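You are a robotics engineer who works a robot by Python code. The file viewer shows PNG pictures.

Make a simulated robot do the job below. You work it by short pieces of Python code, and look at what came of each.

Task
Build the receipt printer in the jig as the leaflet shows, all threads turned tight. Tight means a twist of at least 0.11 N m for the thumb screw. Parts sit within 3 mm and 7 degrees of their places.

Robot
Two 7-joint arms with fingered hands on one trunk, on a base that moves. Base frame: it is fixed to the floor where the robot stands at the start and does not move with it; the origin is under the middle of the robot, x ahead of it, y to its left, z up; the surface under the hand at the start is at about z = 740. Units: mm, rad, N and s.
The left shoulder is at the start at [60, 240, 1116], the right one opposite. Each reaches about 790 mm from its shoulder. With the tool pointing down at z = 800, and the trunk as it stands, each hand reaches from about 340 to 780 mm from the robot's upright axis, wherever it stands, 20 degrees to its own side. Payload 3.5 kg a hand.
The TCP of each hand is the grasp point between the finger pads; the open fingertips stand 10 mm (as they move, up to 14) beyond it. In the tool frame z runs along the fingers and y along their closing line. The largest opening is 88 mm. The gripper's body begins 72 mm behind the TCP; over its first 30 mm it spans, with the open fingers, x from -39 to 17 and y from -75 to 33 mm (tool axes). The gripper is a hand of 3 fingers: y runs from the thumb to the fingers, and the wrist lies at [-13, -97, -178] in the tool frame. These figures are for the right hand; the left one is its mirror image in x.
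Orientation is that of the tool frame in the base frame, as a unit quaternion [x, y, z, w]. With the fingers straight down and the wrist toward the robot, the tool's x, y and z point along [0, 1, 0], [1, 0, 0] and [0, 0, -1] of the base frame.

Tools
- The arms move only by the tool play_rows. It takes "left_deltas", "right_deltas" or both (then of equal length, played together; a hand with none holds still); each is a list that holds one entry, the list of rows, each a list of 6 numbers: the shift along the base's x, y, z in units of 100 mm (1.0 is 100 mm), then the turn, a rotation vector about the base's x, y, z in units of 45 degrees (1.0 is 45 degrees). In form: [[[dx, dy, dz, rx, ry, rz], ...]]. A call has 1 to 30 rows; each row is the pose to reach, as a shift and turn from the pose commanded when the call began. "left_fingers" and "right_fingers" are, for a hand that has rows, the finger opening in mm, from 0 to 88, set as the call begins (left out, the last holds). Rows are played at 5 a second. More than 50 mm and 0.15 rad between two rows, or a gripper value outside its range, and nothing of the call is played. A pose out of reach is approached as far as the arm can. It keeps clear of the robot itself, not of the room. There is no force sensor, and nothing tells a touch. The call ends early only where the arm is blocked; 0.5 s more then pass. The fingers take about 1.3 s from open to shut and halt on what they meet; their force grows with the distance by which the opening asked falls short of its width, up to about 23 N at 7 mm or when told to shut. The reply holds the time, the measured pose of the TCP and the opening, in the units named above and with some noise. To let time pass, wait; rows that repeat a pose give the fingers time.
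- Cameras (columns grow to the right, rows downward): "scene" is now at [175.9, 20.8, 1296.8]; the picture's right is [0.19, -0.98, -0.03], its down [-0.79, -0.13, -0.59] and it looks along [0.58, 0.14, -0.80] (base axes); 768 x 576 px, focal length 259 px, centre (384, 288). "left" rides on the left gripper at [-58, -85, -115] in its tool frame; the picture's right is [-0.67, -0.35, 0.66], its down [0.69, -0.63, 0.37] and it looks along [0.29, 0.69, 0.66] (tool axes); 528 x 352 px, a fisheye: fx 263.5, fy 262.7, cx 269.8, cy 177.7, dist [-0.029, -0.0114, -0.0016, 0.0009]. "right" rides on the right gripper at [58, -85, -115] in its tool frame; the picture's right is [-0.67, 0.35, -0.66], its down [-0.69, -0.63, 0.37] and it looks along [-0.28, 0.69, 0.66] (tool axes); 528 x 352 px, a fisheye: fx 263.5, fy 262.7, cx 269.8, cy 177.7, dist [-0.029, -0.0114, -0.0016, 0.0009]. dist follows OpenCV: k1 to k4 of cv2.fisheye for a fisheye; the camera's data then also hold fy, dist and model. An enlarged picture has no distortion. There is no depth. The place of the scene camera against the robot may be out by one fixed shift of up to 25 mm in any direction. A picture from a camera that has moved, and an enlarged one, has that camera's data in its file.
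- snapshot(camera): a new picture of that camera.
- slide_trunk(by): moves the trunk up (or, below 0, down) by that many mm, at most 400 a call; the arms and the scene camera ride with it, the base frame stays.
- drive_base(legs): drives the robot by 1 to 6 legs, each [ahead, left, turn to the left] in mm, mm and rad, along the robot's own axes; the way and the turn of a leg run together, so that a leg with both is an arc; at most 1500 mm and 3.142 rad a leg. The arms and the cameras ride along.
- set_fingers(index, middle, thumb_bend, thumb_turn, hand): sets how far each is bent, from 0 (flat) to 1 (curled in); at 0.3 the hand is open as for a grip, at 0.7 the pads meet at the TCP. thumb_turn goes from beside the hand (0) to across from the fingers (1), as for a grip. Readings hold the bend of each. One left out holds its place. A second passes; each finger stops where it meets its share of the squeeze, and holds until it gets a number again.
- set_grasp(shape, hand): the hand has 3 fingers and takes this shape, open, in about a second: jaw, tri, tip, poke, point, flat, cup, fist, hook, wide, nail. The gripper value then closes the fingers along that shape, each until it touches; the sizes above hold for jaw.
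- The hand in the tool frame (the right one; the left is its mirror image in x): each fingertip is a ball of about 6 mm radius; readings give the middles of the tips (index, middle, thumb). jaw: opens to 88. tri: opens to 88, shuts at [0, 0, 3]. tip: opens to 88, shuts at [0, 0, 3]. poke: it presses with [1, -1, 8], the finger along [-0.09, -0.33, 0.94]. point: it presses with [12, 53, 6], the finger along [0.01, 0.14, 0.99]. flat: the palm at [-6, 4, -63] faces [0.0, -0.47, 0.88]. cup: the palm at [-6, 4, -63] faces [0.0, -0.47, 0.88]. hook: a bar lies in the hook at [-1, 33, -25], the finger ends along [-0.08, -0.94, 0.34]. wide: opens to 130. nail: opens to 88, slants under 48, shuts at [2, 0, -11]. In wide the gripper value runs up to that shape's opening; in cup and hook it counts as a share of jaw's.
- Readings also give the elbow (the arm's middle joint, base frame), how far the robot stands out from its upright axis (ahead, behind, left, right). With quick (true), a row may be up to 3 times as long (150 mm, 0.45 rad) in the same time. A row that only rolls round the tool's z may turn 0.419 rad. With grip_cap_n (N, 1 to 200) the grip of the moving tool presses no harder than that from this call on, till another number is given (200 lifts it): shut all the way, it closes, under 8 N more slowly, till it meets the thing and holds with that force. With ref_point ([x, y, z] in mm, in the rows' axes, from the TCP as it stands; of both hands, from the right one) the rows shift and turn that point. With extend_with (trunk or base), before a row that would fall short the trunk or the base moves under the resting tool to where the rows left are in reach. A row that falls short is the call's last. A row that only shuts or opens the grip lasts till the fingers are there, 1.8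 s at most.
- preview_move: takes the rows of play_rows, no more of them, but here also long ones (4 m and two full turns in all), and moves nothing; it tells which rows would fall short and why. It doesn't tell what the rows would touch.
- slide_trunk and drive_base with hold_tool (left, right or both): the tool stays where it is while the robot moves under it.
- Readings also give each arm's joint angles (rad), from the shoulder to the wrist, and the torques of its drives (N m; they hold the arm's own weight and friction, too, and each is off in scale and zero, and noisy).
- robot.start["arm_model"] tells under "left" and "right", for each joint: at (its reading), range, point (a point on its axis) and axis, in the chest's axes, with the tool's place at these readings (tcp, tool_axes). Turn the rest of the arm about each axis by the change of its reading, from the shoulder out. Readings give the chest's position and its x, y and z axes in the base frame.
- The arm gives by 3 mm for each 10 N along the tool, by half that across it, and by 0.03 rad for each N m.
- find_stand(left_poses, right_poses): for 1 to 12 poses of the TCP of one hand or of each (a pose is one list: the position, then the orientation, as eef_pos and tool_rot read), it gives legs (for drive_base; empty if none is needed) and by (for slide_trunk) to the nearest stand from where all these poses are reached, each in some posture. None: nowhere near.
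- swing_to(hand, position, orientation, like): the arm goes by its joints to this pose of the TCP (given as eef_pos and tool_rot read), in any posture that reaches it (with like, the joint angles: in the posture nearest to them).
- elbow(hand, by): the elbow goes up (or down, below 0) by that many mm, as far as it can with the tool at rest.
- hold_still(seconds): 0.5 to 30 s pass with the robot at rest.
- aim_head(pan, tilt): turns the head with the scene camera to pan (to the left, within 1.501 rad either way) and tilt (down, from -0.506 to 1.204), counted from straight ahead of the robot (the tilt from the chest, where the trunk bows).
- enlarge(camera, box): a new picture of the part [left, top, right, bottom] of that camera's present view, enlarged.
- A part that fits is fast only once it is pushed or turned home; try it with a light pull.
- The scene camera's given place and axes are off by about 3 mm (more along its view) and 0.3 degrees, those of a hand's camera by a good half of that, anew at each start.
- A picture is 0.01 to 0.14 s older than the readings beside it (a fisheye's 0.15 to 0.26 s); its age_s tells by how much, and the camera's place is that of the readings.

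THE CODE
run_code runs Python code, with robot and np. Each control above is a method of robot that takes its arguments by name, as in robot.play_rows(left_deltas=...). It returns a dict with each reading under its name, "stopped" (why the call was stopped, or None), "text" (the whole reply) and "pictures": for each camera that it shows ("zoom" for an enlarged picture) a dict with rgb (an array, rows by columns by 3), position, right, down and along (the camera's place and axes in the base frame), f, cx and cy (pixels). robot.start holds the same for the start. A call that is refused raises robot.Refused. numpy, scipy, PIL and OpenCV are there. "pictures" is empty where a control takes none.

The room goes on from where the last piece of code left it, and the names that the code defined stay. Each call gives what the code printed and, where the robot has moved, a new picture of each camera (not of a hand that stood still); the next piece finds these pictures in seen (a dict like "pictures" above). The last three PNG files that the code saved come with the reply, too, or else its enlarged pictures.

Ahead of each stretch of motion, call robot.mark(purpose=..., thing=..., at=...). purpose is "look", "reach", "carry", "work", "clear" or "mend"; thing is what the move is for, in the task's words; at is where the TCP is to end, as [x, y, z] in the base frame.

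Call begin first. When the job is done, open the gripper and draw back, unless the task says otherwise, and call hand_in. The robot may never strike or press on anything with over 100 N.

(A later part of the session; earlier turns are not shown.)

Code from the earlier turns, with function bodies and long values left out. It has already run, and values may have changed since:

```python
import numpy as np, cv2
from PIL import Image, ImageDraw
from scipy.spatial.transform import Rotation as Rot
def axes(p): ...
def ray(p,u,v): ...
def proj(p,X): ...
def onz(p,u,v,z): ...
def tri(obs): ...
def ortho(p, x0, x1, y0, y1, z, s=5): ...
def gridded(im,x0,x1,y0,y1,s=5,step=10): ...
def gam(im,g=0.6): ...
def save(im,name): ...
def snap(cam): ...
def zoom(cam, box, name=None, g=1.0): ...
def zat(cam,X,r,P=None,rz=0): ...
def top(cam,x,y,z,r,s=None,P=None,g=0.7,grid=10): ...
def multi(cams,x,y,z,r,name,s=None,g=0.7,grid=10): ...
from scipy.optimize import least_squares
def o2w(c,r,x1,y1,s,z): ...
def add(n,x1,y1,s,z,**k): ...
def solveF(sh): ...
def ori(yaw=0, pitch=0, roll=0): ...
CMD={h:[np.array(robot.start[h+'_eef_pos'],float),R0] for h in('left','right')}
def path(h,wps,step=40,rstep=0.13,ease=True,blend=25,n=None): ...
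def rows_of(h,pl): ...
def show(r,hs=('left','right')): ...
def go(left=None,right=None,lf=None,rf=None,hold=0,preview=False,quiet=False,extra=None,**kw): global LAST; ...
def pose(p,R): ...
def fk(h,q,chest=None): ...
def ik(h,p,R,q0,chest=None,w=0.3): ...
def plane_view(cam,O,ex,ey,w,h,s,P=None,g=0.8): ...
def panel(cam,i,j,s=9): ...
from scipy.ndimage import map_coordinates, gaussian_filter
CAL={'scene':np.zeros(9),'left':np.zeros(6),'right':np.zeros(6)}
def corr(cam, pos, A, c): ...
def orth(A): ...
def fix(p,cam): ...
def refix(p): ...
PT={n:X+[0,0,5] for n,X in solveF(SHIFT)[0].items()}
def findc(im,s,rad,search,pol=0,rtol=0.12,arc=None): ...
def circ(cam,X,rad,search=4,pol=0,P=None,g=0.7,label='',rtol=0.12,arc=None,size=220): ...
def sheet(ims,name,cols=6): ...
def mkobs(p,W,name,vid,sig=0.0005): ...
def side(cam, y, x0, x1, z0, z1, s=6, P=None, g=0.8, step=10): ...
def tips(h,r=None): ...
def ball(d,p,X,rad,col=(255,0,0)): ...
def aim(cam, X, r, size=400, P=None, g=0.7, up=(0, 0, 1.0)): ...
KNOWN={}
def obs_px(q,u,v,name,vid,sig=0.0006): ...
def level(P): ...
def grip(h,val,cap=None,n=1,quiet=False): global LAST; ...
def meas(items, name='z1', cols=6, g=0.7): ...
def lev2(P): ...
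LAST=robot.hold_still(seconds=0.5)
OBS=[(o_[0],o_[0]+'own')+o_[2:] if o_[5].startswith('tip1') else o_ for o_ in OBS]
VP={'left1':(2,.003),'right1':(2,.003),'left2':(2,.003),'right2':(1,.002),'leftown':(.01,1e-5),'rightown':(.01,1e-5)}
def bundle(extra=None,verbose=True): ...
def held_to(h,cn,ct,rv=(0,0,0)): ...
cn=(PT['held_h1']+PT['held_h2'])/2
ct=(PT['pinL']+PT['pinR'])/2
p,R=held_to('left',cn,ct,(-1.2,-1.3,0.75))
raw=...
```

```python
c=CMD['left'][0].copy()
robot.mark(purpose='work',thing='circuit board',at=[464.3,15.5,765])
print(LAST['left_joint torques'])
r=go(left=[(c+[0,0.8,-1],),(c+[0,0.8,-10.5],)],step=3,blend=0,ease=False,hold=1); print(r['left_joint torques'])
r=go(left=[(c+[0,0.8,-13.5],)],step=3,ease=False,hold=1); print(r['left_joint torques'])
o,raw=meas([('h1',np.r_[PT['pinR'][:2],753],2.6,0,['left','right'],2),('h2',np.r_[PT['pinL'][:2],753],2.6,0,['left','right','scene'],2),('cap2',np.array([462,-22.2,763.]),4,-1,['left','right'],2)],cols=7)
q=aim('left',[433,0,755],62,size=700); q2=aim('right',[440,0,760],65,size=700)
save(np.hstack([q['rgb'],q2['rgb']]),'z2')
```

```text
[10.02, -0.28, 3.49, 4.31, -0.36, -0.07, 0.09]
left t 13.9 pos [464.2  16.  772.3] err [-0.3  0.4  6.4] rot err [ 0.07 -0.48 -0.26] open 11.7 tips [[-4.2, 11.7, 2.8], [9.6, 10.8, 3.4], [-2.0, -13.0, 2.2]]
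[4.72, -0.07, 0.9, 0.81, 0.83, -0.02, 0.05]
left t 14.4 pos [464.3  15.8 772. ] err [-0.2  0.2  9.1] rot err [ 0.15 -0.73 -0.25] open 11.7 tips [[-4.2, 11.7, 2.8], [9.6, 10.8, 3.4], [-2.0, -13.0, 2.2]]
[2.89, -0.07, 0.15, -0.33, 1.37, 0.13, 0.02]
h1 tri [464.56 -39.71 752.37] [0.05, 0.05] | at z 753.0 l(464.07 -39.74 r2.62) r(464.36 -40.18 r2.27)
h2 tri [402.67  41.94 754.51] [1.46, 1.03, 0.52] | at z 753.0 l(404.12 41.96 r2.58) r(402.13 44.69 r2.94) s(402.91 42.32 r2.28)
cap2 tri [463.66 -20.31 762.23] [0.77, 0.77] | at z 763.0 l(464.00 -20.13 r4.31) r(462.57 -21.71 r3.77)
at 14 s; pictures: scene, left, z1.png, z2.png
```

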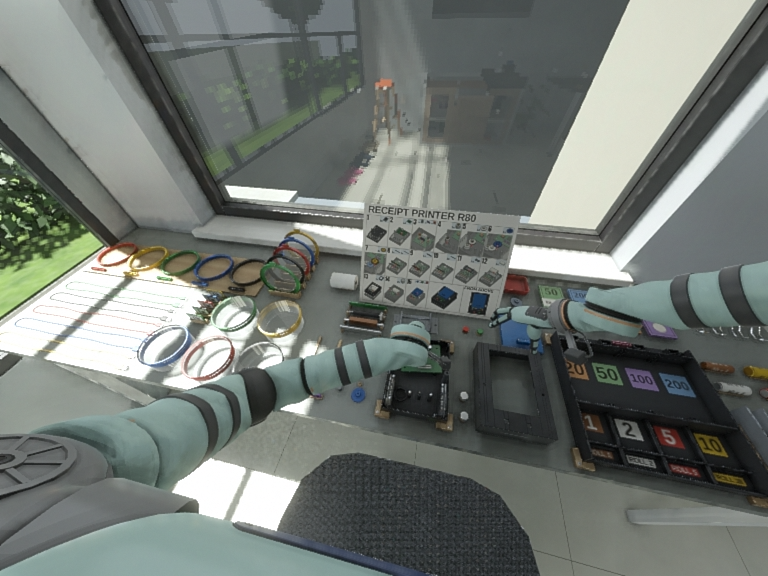

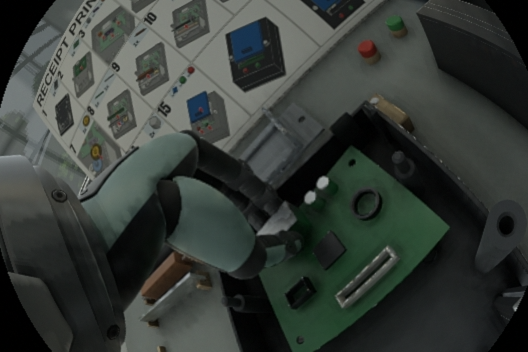

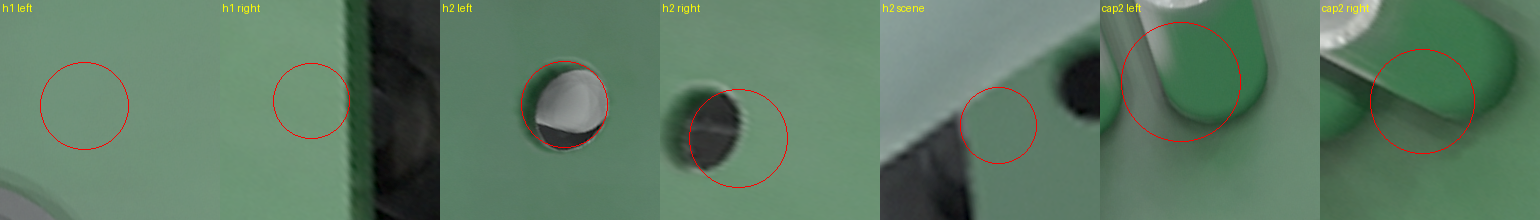

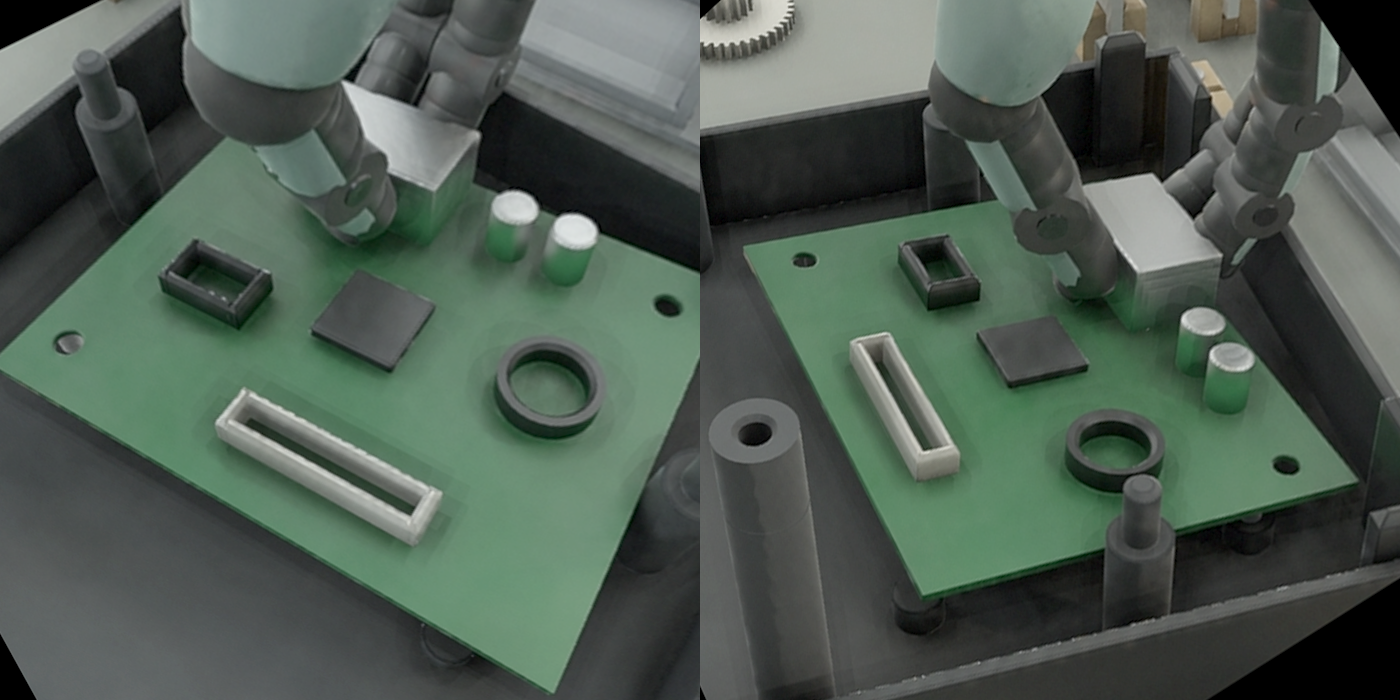

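```python
a=aim('right',[465,-42,758],22,size=500,g=0.55); b=aim('right',[482,10,768],25,size=500,g=0.55); c_=aim('scene',[415,20,758],45,size=500,g=0.55)
save(np.hstack([a['rgb'],b['rgb'],c_['rgb']]),'z1')
save(np.hstack([top('left',433,0,758,62,s=6)[0],top('right',433,0,758,62,s=6)[0]]),'z2')
```

```text
at 14 s; pictures: z1.png, z2.png
```

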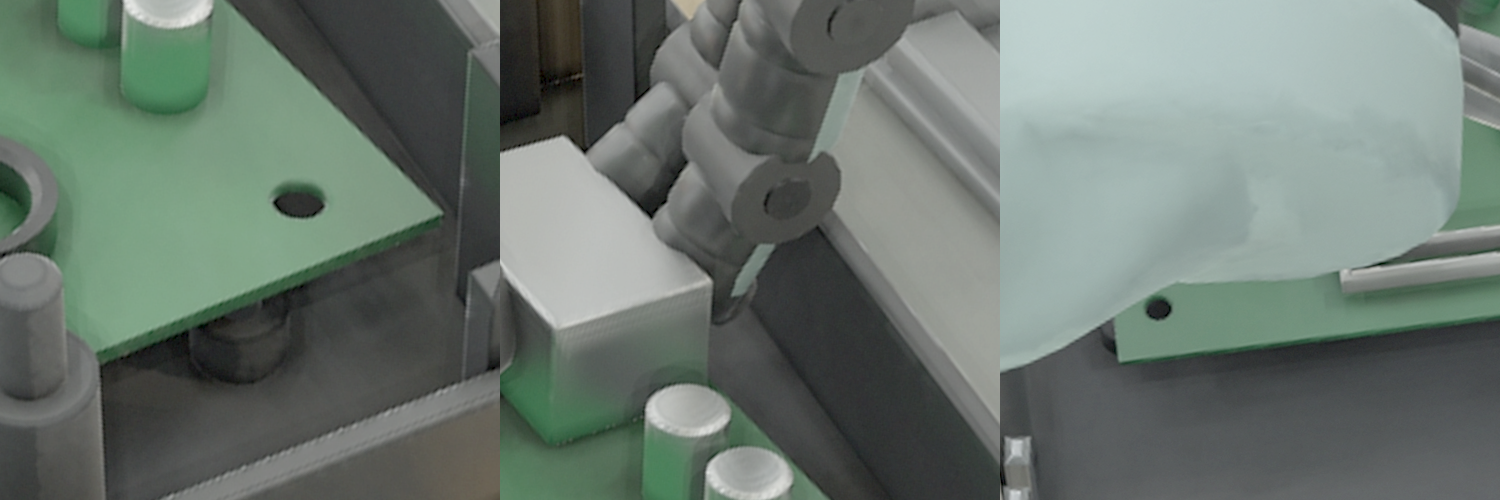

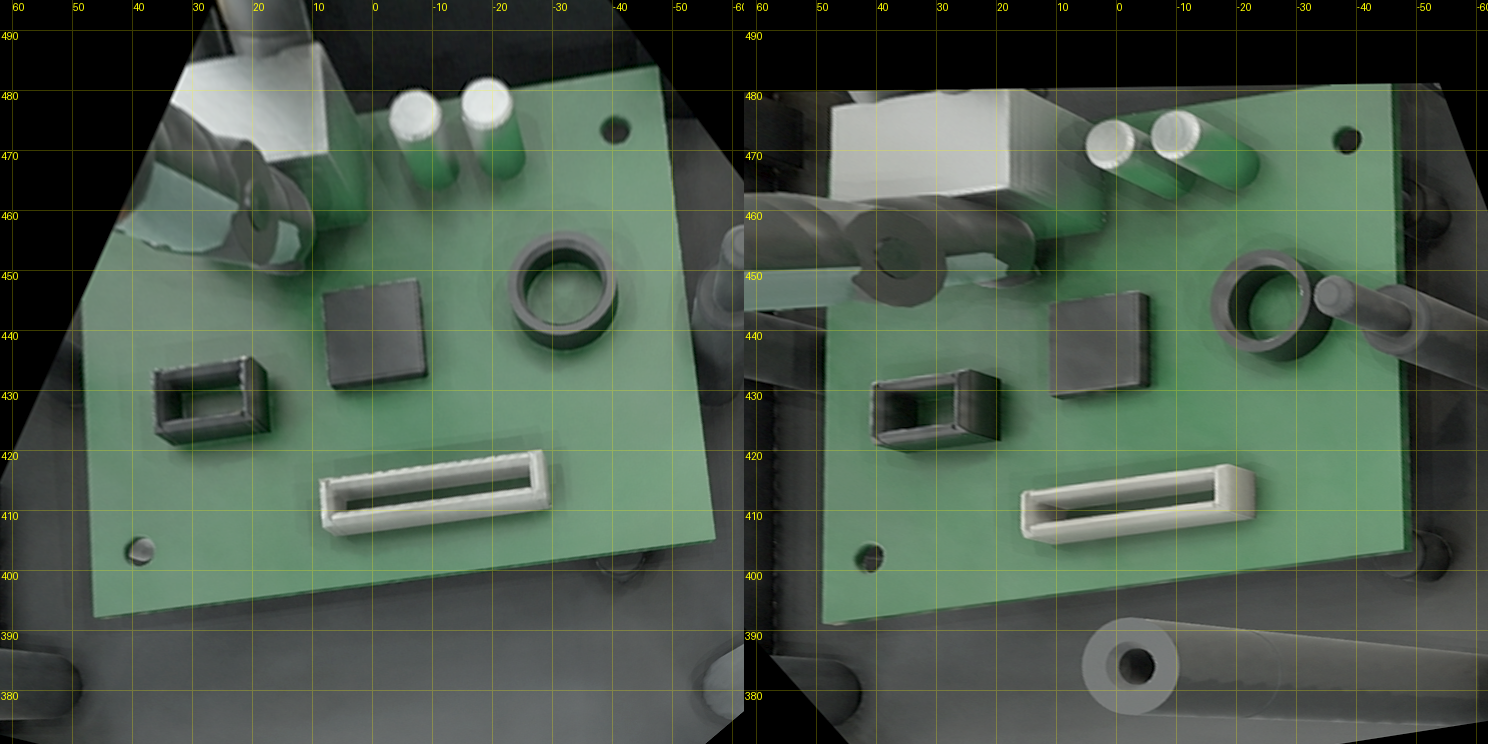

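```python
def jac(h,r=None):
    r=r or LAST; q=np.array(r[h+'_joint angles'],float); ch=(np.array(r['chest position']),np.array(r['chest axes']))
    P,M,_=fk(h,q,ch); J=np.zeros((6,7))
    for i in range(7):
        d=q.copy(); d[i]+=1e-4; P2,M2,_=fk(h,d,ch); J[:3,i]=(P2-P)/1e-4/1000; J[3:,i]=Rot.from_matrix(M2@M.T).as_rotvec()/1e-4
    return J
def wrench(h,t0,r=None):
    r=r or LAST; J=jac(h,r); dt=np.array(r[h+'_joint torques'])-np.array(t0); W=np.array([1,1,1.5,1.5,5,5,5.])
    w=np.linalg.lstsq(J.T*W[:,None],-dt*W,rcond=None)[0]; F=np.linalg.lstsq(J[:3].T*W[:,None],-dt*W,rcond=None)[0]
    return w.round(2),F.round(1)
print(wrench('left',[10.02, -0.28, 3.49, 4.31, -0.36, -0.07, 0.09]))
save(np.hstack([side('right',8,445,505,745,805,s=11,g=0.55,step=5),side('right',25,445,505,745,805,s=11,g=0.55,step=5)]),'z1')
a=aim('left',[485,18,772],22,size=700,g=0.55); save(a['rgb'],'z2')
```

```text
(array([-1.34,  3.37, 17.3 , -0.24, -0.36, -0.19]), array([ 0.1,  2.1, 17.4]))
at 14 s; pictures: z1.png, z2.png
```

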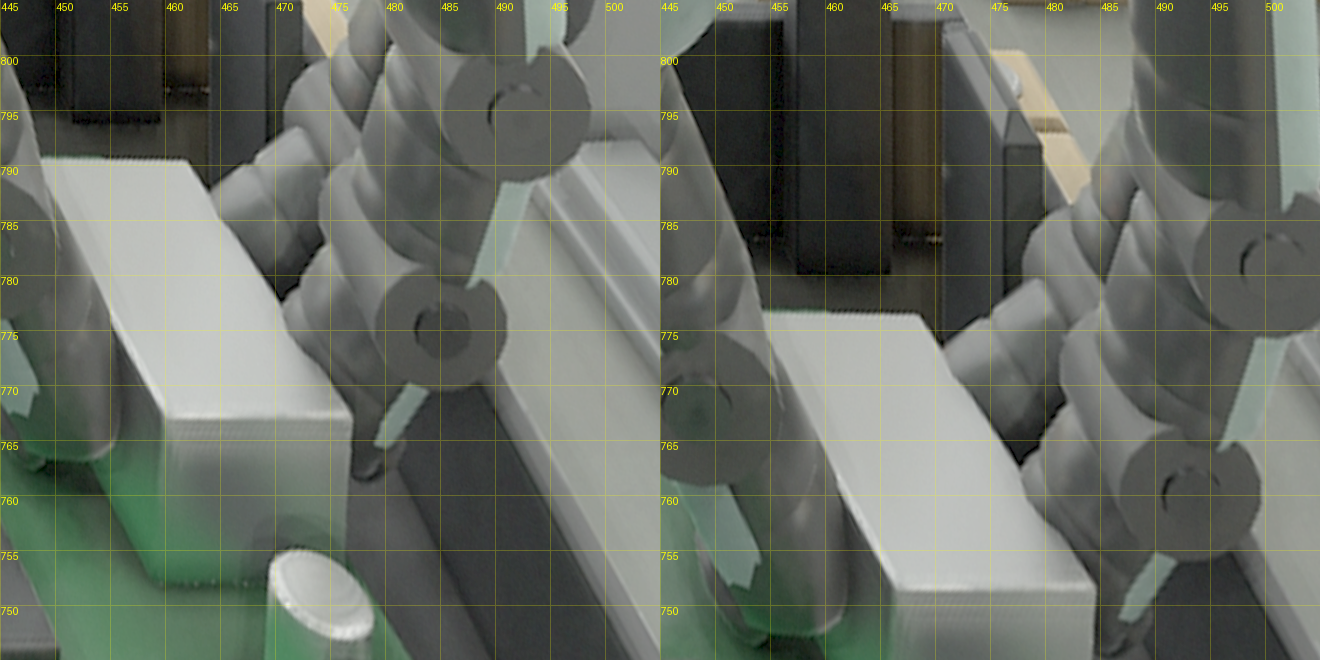

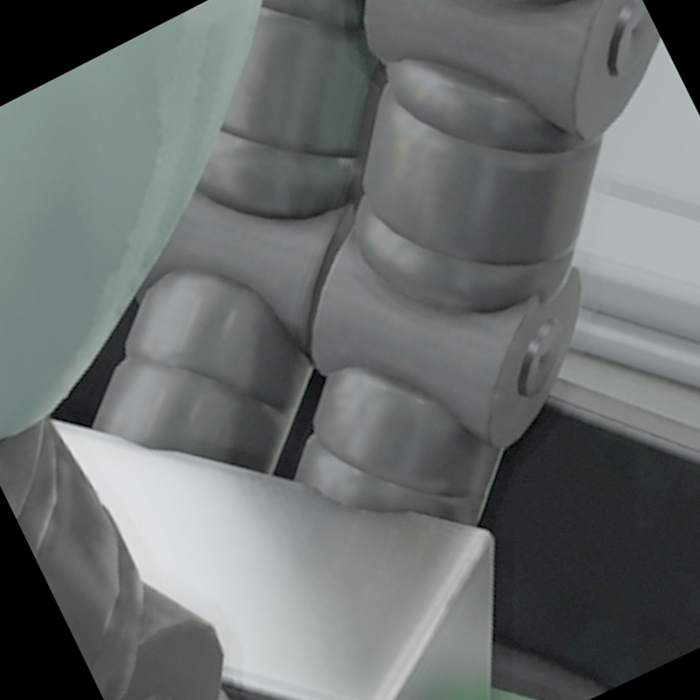

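```python
robot.mark(purpose='mend',thing='circuit board',at=[464.4,15.5,780])
r=go(left=[(c+[0,0.8,3.5],)],step=6,hold=2); print(r['left_joint torques'])
save(np.hstack([top('left',433,0,767.5,62,s=6)[0],top('right',433,0,767.5,62,s=6)[0]]),'z2')
```

```text
left t 16.0 pos [464.1  15.7 779.9] err [-0.4  0.1  0. ] rot err [ 0.31 -0.08 -0.26] open 11.6 tips [[-4.2, 11.7, 2.8], [9.6, 10.8, 3.4], [0.1, -13.7, 2.1]]
[9.41, -0.56, 3.64, 4.71, -0.34, -0.13, 0.09]
at 16 s; pictures: scene, left, z2.png
```

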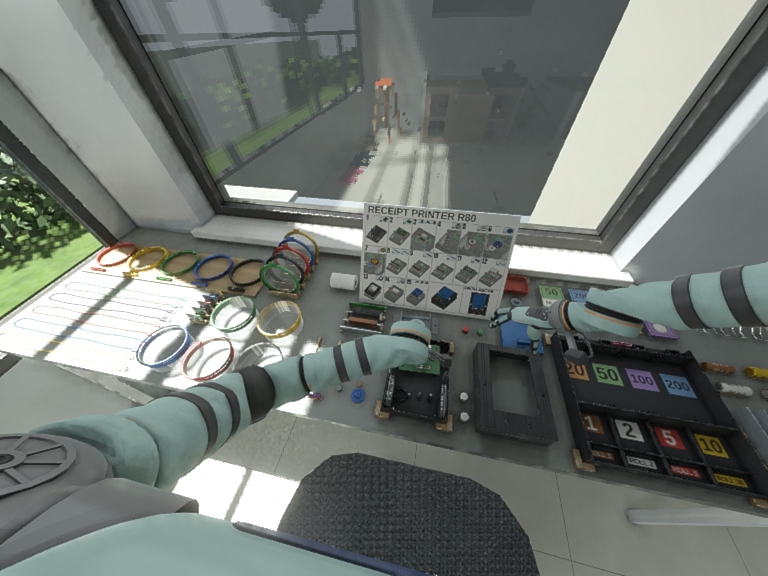

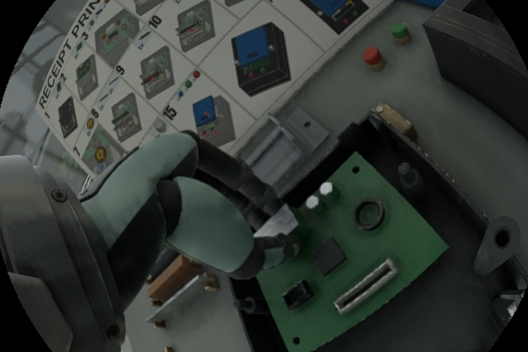

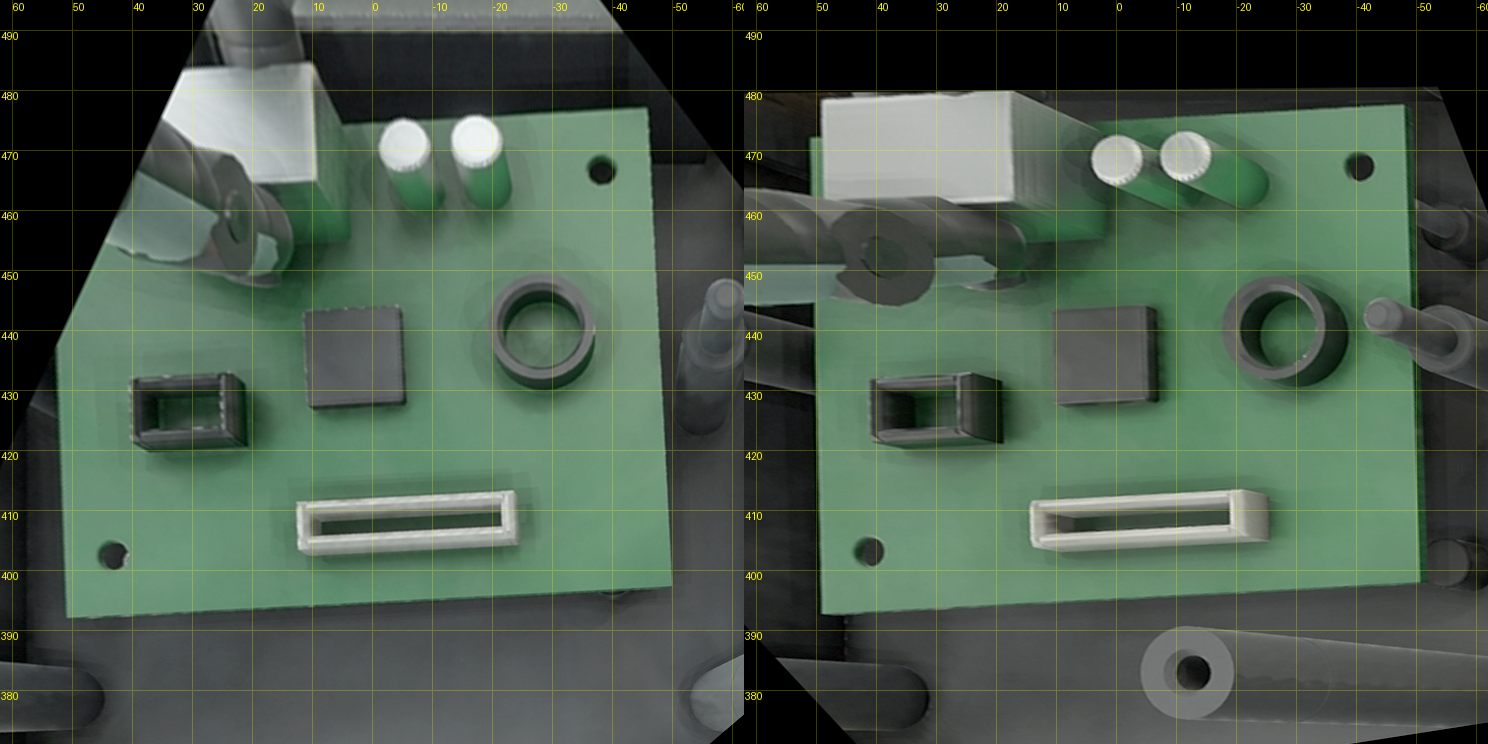

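```python
VC={c:np.zeros(6) for c in CAL}
def refix(p):
    c=CAL[p['cam']].copy(); c[:6]+=VC[p['cam']]
    pos,A=corr(p['cam'],*p['raw'],c)
    p['position']=pos; p['right'],p['down'],p['along']=A; return p
LM={'postL':(6,0),'postR':(6,0),'nailBR':(2.5,-1),'nailFL':(2.5,-1),'nailFR':(2.5,-1),'crR':(3.45,1),'white':(2.25,1),'blue':(2.25,1),'buzz':(1.2,1),'screwA':(7.85,-1),'screwB':(7.85,-1)}
def quality(im,s,cx,cy,r):
    gl=gaussian_filter(im.astype(float).mean(-1),1.5); gy,gx=np.gradient(gl); th=np.linspace(0,2*np.pi,72,endpoint=False); cs,sn=np.cos(th),np.sin(th)
    co=[cy+r*sn,cx+r*cs]; a=map_coordinates(gx,co,order=1); b=map_coordinates(gy,co,order=1)
    rad=np.abs(a*cs+b*sn); tan=np.abs(-a*sn+b*cs); return np.mean((rad>2*tan)&(rad>0.25))
def anchor(cams=('left','right','scene'),names=None,name=None,verbose=True):
    ims=[]
    for cam in cams:
        VC[cam]=np.zeros(6); P=snap(cam); H,W=P['rgb'].shape[:2]; use=[]
        for n,(rad,pol) in LM.items():
            if names and n not in names: continue
            X=PT[n]; u,v=proj(P,X); c=(X-P['position'])@axes(P).T
            if c[2]<=0 or not(4<u<W-4 and 4<v<H-4): continue
            r=rad+4.5; s=110/r; p=zat(cam,X,max(r*1.6,14),P); im=ortho(p,X[0]-r,X[0]+r,X[1]-r,X[1]+r,X[2],s)
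            cx,cy,rr=findc(im,s,rad,2.5,pol,0.03); ql=quality(im,s,cx,cy,rr); Wp=o2w(cx,cy,X[0]+r,X[1]+r,s,X[2])
            ok=ql>0.68 and abs(rr/s/rad-1)<0.07 and np.linalg.norm(Wp-X)<3.2
            if name:
                I=Image.fromarray(gam(im,.7)); d=ImageDraw.Draw(I); d.ellipse([cx-rr,cy-rr,cx+rr,cy+rr],outline=(0,255,0) if ok else (255,0,0)); d.text((2,2),'%s %s %.2f'%(n,cam,ql),fill=(255,255,0)); ims.append(np.array(I.resize((160,160))))
            if ok: d=Wp-p['position']; use.append((n,X,axes(p)@d/np.linalg.norm(d)))
        def f(v,det=False):
            c=CAL[cam].copy(); c[:6]+=v; p2,A2=corr(cam,*P['raw'],c); res=[]
            for n,X,d in use:
                q=A2@(X-p2); L=np.linalg.norm(q); res+=list((q/L-d)*L/(0.3 if n.startswith('screw') else 0.12))
            return np.r_[res,v/np.repeat([0.6,0.0012],3)]
        if use:
            r=least_squares(f,np.zeros(6),x_scale=np.repeat([0.6,0.0012],3),loss='soft_l1',f_scale=1.5); VC[cam]=r.x
            if verbose: print(cam,'anchors',[u[0] for u in use],'corr',r.x[:3].round(2),(r.x[3:]*1000).round(1),'res',(np.linalg.norm(r.fun[:-6].reshape(-1,3),axis=1)*0.12).round(2))
        elif verbose: print(cam,'no anchors')
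    if name and ims: sheet(ims,name,9)
anchor(name='z2')
o,raw=meas([('h1',np.array([467,-38.5,767.]),2.6,1,['left','right'],2.5),('h2',np.array([403,43,767.]),2.6,0,['left','right','scene'],2.5),('ring',np.array([438.8,-28.2,771.]),8.6,0,['left','right'],2),('cap2',np.array([464.5,-19,777.]),4,-1,['left','right'],2.5)],cols=9)
```

```text
left anchors ['postR', 'nailBR', 'crR'] corr [ 0.47 -1.5   0.14] [ 0.1  0.5 -0.3] res [0.03 0.07 0.05]
right anchors ['postL', 'postR', 'nailBR', 'nailFL', 'crR', 'white', 'screwA', 'screwB'] corr [-0.32 -0.59  0.32] [0.  1.  0.1] res [0.04 0.06 0.04 0.04 0.01 0.04 0.01 0.01]
scene anchors ['postR', 'nailBR', 'nailFL', 'nailFR', 'crR', 'blue', 'buzz', 'screwA', 'screwB'] corr [-0.04  0.2  -0.06] [ 0.2 -0.2 -0.1] res [0.06 0.1  0.07 0.12 0.13 0.07 0.08 0.02 0.05]
h1 tri [467.56 -39.71 767.09] [0.0, 0.0] | at z 767.0 l(467.62 -39.70 r2.39) r(467.60 -39.62 r2.39)
h2 tri [403.1   41.61 767.53] [0.23, 0.15, 0.32] | at z 767.0 l(403.35 42.20 r2.54) r(403.33 42.26 r2.44) s(403.02 41.49 r2.22)
ring tri [439.1  -30.07 772.25] [0.01, 0.01] | at z 771.0 l(439.72 -29.93 r8.54) r(439.51 -28.89 r8.46)
cap2 tri [464.9  -20.69 777.39] [0.19, 0.19] | at z 777.0 l(465.43 -20.53 r3.50) r(464.88 -20.48 r3.98)
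at 16 s; pictures: z2.png, z1.png
```

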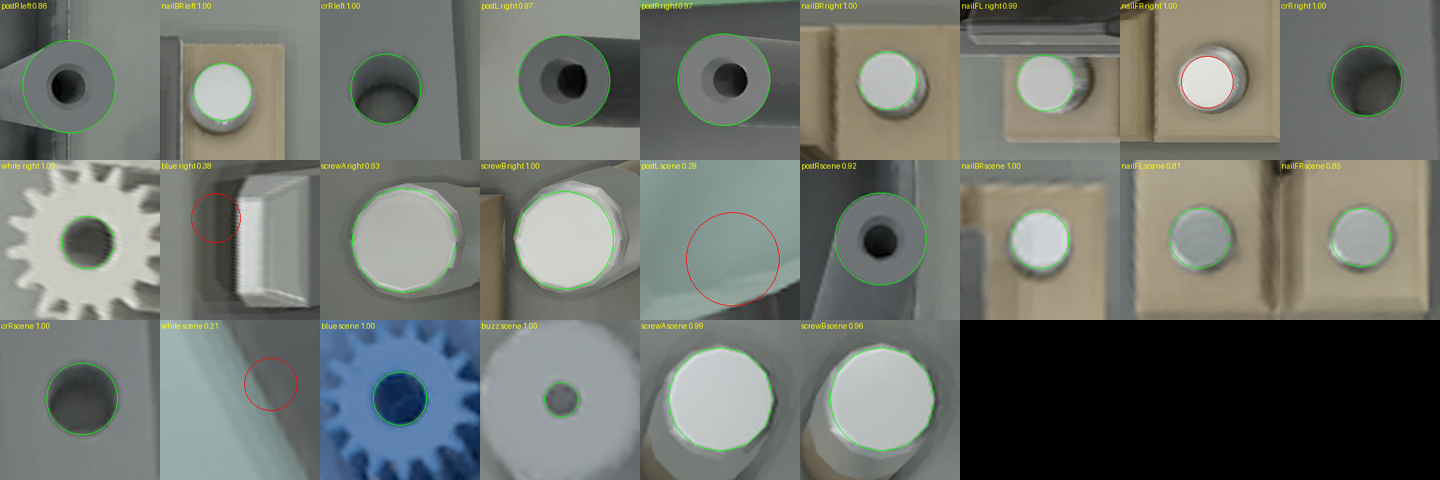

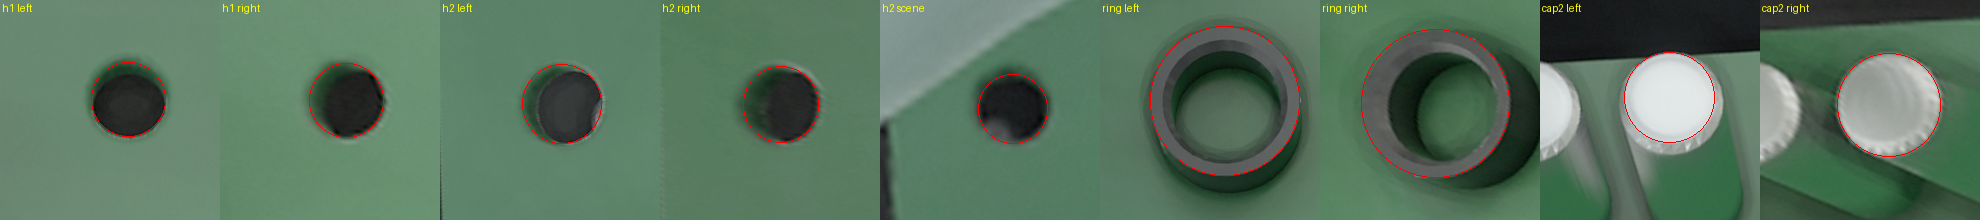

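```python
cn=(o['h1']+o['h2'])/2; ct=(PT['pinL']+PT['pinR'])/2; ct[2]=764.3
p,R=held_to('left',cn,ct,(0,0,-2.9))
robot.mark(purpose='carry',thing='circuit board',at=[float(x) for x in p])
r=go(left=[(p,R)],step=3,rstep=0.03,hold=2); print(r['left_joint torques'])
anchor()
def pcbcheck(z):
    o,raw=meas([('h1',np.r_[PT['pinR'][:2],z],2.6,1,['left','right'],2),('h2',np.r_[PT['pinL'][:2],z],2.6,0,['left','right','scene'],2),('ring',np.array([436,-30.2,z+4.8]),8.6,0,['left','right'],2)],cols=9,g=0.55)
    print('pins',PT['pinR'].round(2),PT['pinL'].round(2)); return o
o=pcbcheck(764.3)
```

```text
left t 17.3 pos [464.   13.2 776.4] err [ 0.3 -0.8 -0.5] rot err [ 0.01 -0.11  0.04] open 11.6 tips [[-4.2, 11.7, 2.8], [9.6, 10.8, 3.4], [0.1, -13.7, 2.1]]
[9.63, -0.23, 3.46, 4.3, -0.34, -0.13, 0.11]
left anchors ['postR', 'nailBR', 'crR'] corr [-0.02  0.54 -0.64] [-0.3  0.1 -0.2] res [0.04 0.09 0.07]
right anchors ['postL', 'postR', 'nailBR', 'nailFL', 'crR', 'white', 'screwA', 'screwB'] corr [-0.29 -0.65  0.32] [ 0.2  1.  -0.1] res [0.04 0.05 0.04 0.04 0.02 0.04 0.02 0.02]
scene anchors ['postR', 'nailBR', 'nailFL', 'nailFR', 'crR', 'blue', 'buzz', 'screwA', 'screwB'] corr [-0.03  0.25 -0.06] [ 0.2 -0.1 -0.1] res [0.05 0.11 0.05 0.12 0.14 0.07 0.05 0.02 0.05]
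h1 tri [463.05 -40.99 764.59] [0.04, 0.04] | at z 764.3 l(463.21 -41.00 r2.47) r(463.21 -40.71 r2.36)
h2 tri [402.54  42.96 765.16] [0.11, 0.11, 0.09] | at z 764.3 l(402.71 43.65 r2.55) r(402.78 43.97 r2.45) s(402.86 42.93 r2.30)
ring tri [434.99 -30.   769.79] [0.08, 0.08] | at z 769.1 l(435.26 -29.96 r8.47) r(435.27 -29.31 r8.45)
pins [463.85 -41.25 759.78] [403.85  42.85 759.78]
at 17 s; pictures: scene, left, z1.png
```

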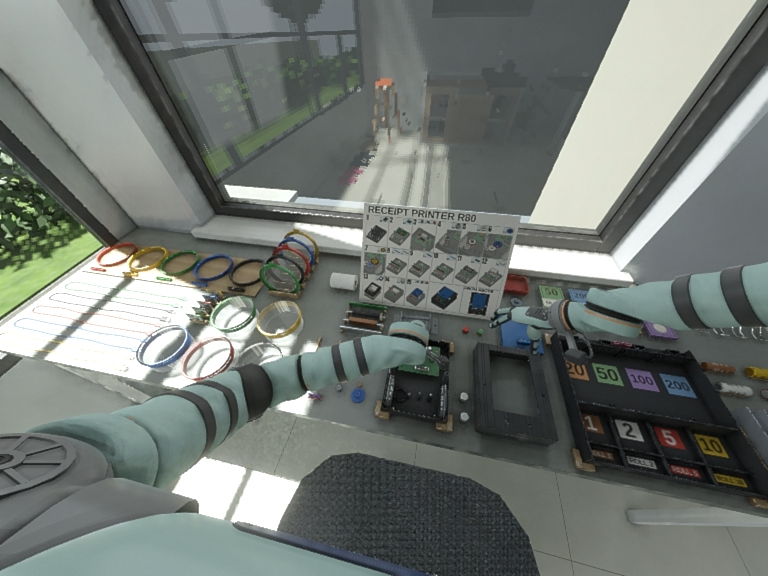

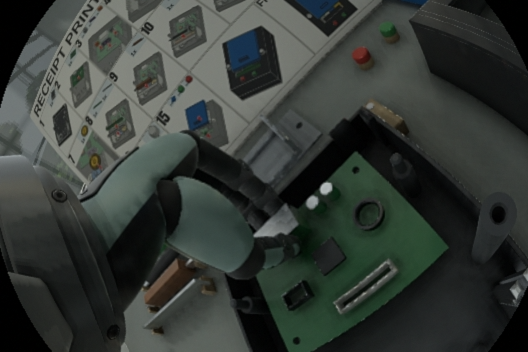

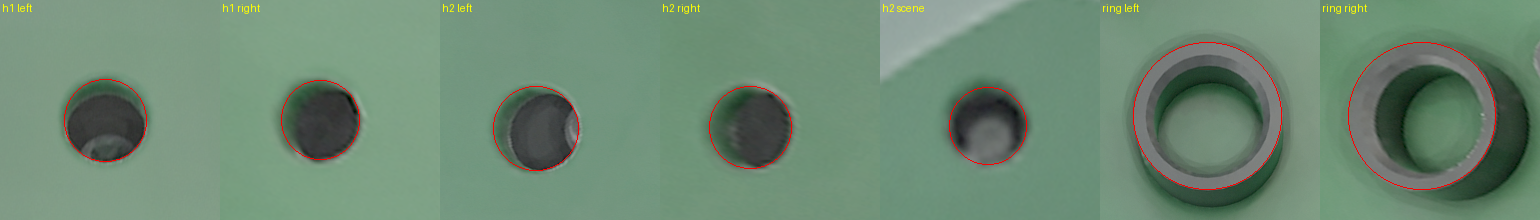

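```python
def nudge(h,d,rv=None,hold=2,step=3,**k):
    R=CMD[h][1] if rv is None else Rot.from_rotvec(np.radians(rv))*CMD[h][1]
    r=go(**{h:[(CMD[h][0]+np.array(d,float),R)]},step=step,rstep=0.03,hold=hold,ease=False,**k); print('   torques',r[h+'_joint torques']); return r
r=nudge('left',[1.0,-0.1,-2.2])
anchor(verbose=False); o=pcbcheck(762.6)
```

```text
left t 18.2 pos [464.   14.7 775.9] err [-0.7  0.8  1.2] rot err [ 0.01 -0.11  0.04] open 11.6 tips [[-4.2, 11.7, 2.8], [9.6, 10.8, 3.4], [0.1, -13.7, 2.1]]
   torques [9.68, -0.51, 3.99, 4.35, -0.38, -0.08, 0.08]
h1 tri [464.42 -40.75 761.63] [0.28, 0.28] | at z 762.6 l(463.40 -40.82 r2.27) r(464.30 -41.37 r2.42)
h2 tri [404.06  43.55 762.16] [0.25, 0.18, 0.13] | at z 762.6 l(403.90 43.53 r2.56) r(404.12 42.82 r2.49) s(403.79 43.41 r2.27)
ring tri [436.56 -29.76 766.78] [0.04, 0.04] | at z 767.4 l(436.20 -29.82 r8.44) r(436.40 -30.30 r8.42)
pins [463.85 -41.25 759.78] [403.85  42.85 759.78]
at 18 s; pictures: scene, z1.png
```

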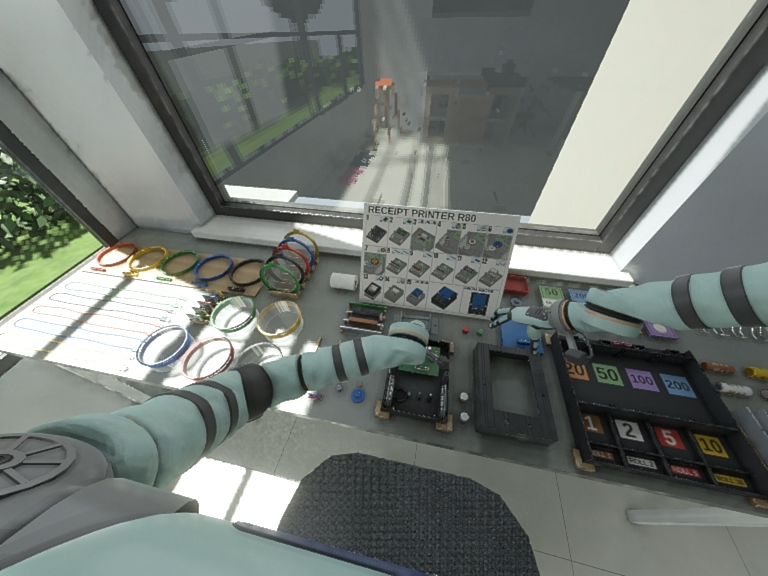

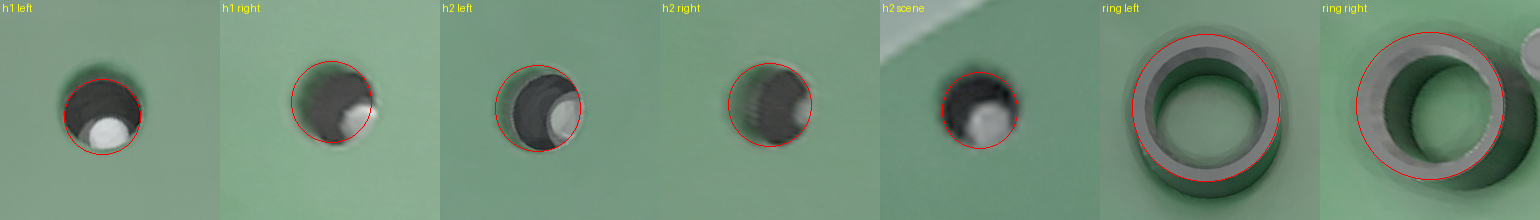

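```python
r=nudge('left',[-0.3,-0.4,-2.5],step=1.3)
anchor(verbose=False); o=pcbcheck(759.5)
```

```text
left t 19.1 pos [463.5  13.2 772.6] err [-0.9 -0.3  0.4] rot err [-0.06 -0.03  0.04] open 11.3 tips [[-8.1, 9.4, 3.0], [9.7, 11.8, 3.5], [2.0, -13.9, 1.5]]
   torques [9.15, -0.63, 3.32, 3.88, -0.2, -0.28, 0.05]
h1 tri [460.32 -41.64 762.18] [0.26, 0.26] | at z 759.5 l(461.88 -41.73 r2.21) r(461.66 -39.20 r2.85)
h2 tri [403.93  44.49 759.64] [0.49, 1.3, 1.64] | at z 759.5 l(403.50 44.75 r2.92) r(402.84 43.37 r2.30) s(405.77 44.82 r2.90)
ring tri [433.88 -28.14 764.14] [0.11, 0.11] | at z 764.3 l(433.92 -28.13 r7.67) r(433.73 -28.35 r6.99)
pins [463.85 -41.25 759.78] [403.85  42.85 759.78]
at 19 s; pictures: scene, z1.png
```

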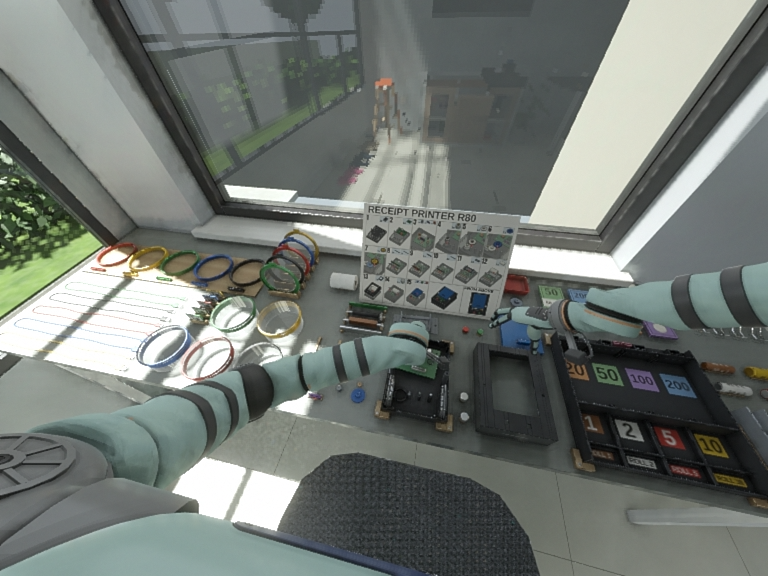

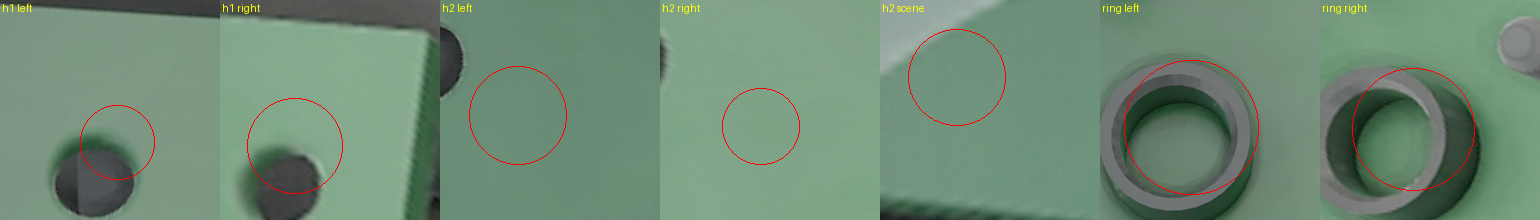

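```python
print(wrench('left',[9.68, -0.51, 3.99, 4.35, -0.38, -0.08, 0.08]), LAST['left_bend'])
save(np.hstack([top('left',433,0,760,62,s=6)[0],top('right',433,0,760,62,s=6)[0]]),'z1')
a=aim('right',[482,8,772],22,size=600,g=0.5); b=aim('left',[484,10,772],22,size=600,g=0.5); c_=aim('right',[455,-45,758],25,size=600,g=0.5)
save(np.hstack([a['rgb'],b['rgb'],c_['rgb']]),'z2')
```

```text
(array([ 0.33,  1.36,  1.35, -0.42, -0.11, -0.24]), array([ 1.3, -0.8,  0.7])) [0.67, 0.65, 0.62, 1.0]
at 19 s; pictures: z1.png, z2.png
```

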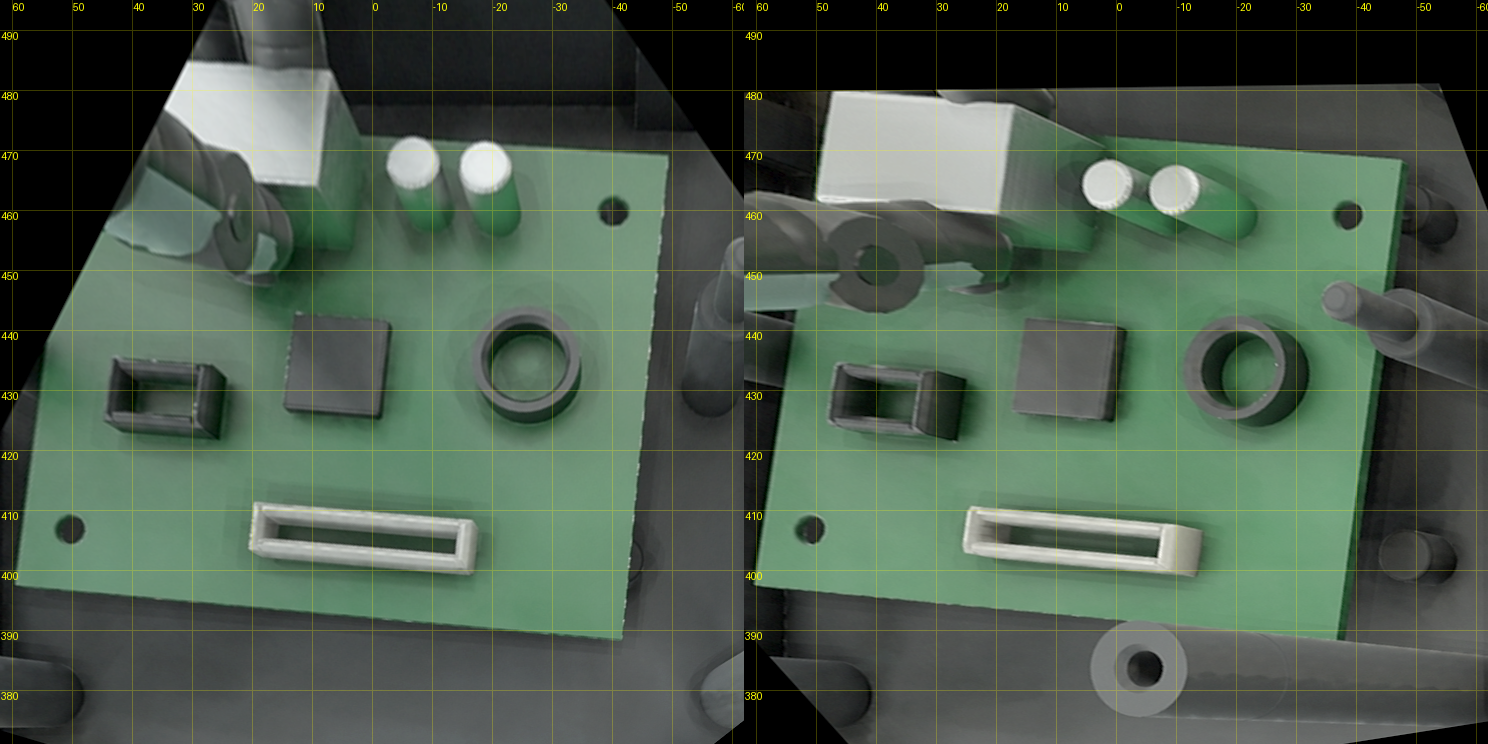

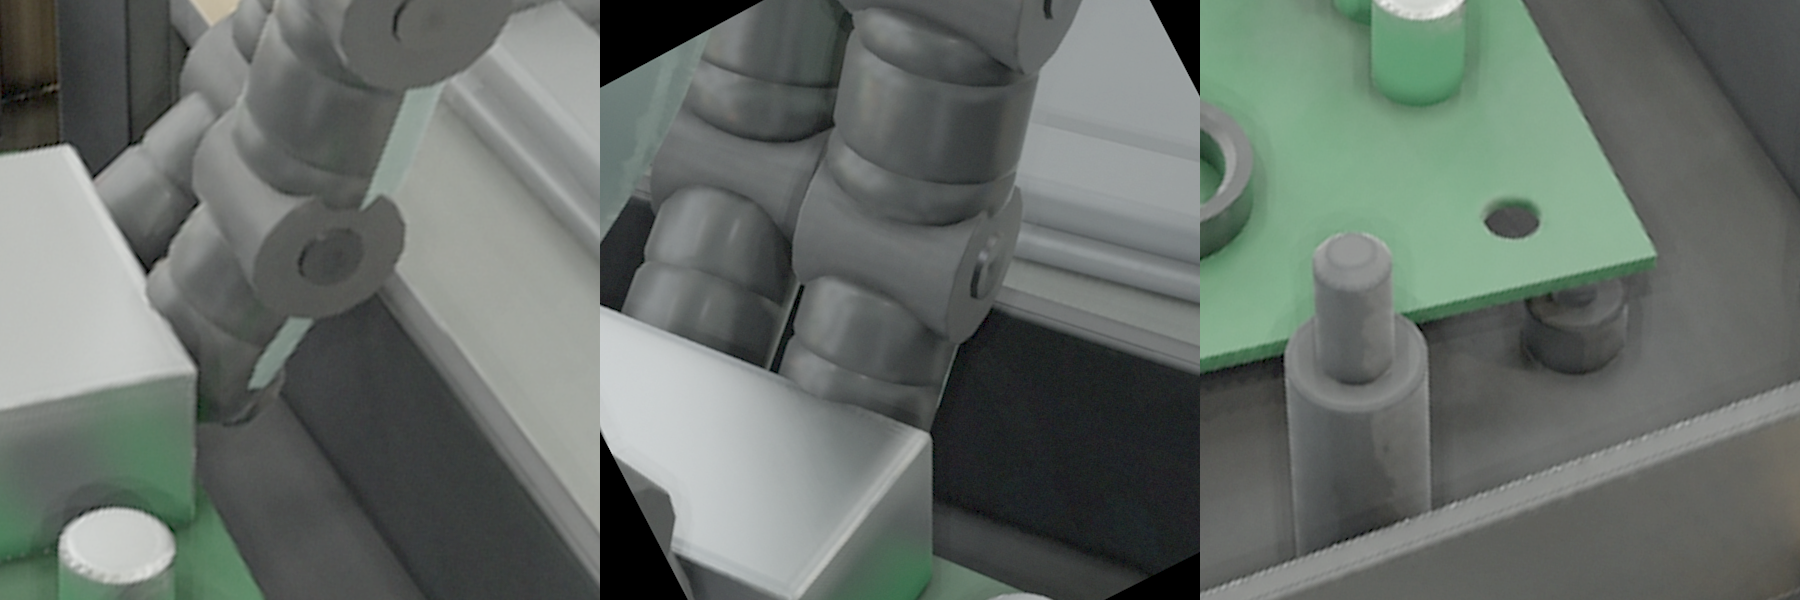

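```python
print('index joint',tri([(a,332,258),(b,385,272)]))
def plane(p,u1,v1,u2,v2):
    n=np.cross(ray(p,u1,v1),ray(p,u2,v2)); return n/np.linalg.norm(n),p['position']
def line_xz(pl,y):
    A=np.array([[n[0],n[2]] for n,o_ in pl]); bb=np.array([n@o_-n[1]*y for n,o_ in pl]); return np.linalg.lstsq(A,bb,rcond=None)[0]
print('wall inner top edge',line_xz([plane(a,385,300,598,592),plane(b,397,313,598,373)],-5))
print(tips('left').round(1))
for x,z in ((489,768),(490,770),(488,775)): print(x,z,proj(a,[x,5,z]).round(),proj(a,[x,-15,z]).round(),proj(b,[x,0,z]).round(),proj(b,[x,-15,z]).round())
```

```text
index joint (array([481.91042147,   2.52976568, 779.64488897]), [0.21, 0.21])
wall inner top edge [489.34355275 768.41298666]
[[472.7   4.7 770. ]
 [475.7  22.4 769.2]
 [449.7  15.7 770.7]]
489 768 [402. 339.] [527. 502.] [449. 335.] [641. 395.]
490 770 [415. 315.] [540. 477.] [455. 307.] [648. 367.]
488 775 [391. 269.] [517. 431.] [448. 274.] [647. 335.]
at 19 s; pictures: none, as the robot has not moved
```

```python
robot.mark(purpose='mend',thing='circuit board',at=[464,14,777])
r=nudge('left',[0,0,4.5],rv=(0,0,2.2),step=2.5,hold=4)
anchor()
save(np.hstack([top('left',433,0,764,62,s=6)[0],top('right',433,0,764,62,s=6)[0]]),'z2')
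```

```text
left t 20.4 pos [463.6  12.8 777.2] err [-0.8 -0.7  0.5] rot err [ 0.16  0.24 -0.21] open 10.5 tips [[-4.3, 9.6, 2.8], [9.9, 10.3, 3.3], [-0.2, -14.0, 1.3]]
   torques [9.86, -0.7, 3.59, 4.25, -0.33, -0.1, 0.08]
left anchors ['postR', 'nailBR', 'crR'] corr [-0.46 -0.26 -0.28] [-1.3 -0.9 -0.6] res [0.07 0.04 0.1 ]
right anchors ['postL', 'postR', 'nailBR', 'nailFL', 'crR', 'white', 'screwA', 'screwB'] corr [-0.3  -0.79  0.46] [ 0.2  0.9 -0.2] res [0.03 0.04 0.04 0.04 0.02 0.04 0.03 0.01]
scene anchors ['postR', 'nailBR', 'nailFL', 'nailFR', 'crR', 'blue', 'buzz', 'screwA', 'screwB'] corr [-0.05  0.23 -0.04] [ 0.2 -0.2 -0.1] res [0.05 0.11 0.06 0.13 0.14 0.08 0.08 0.03 0.05]
at 20 s; pictures: scene, left, z2.png
```

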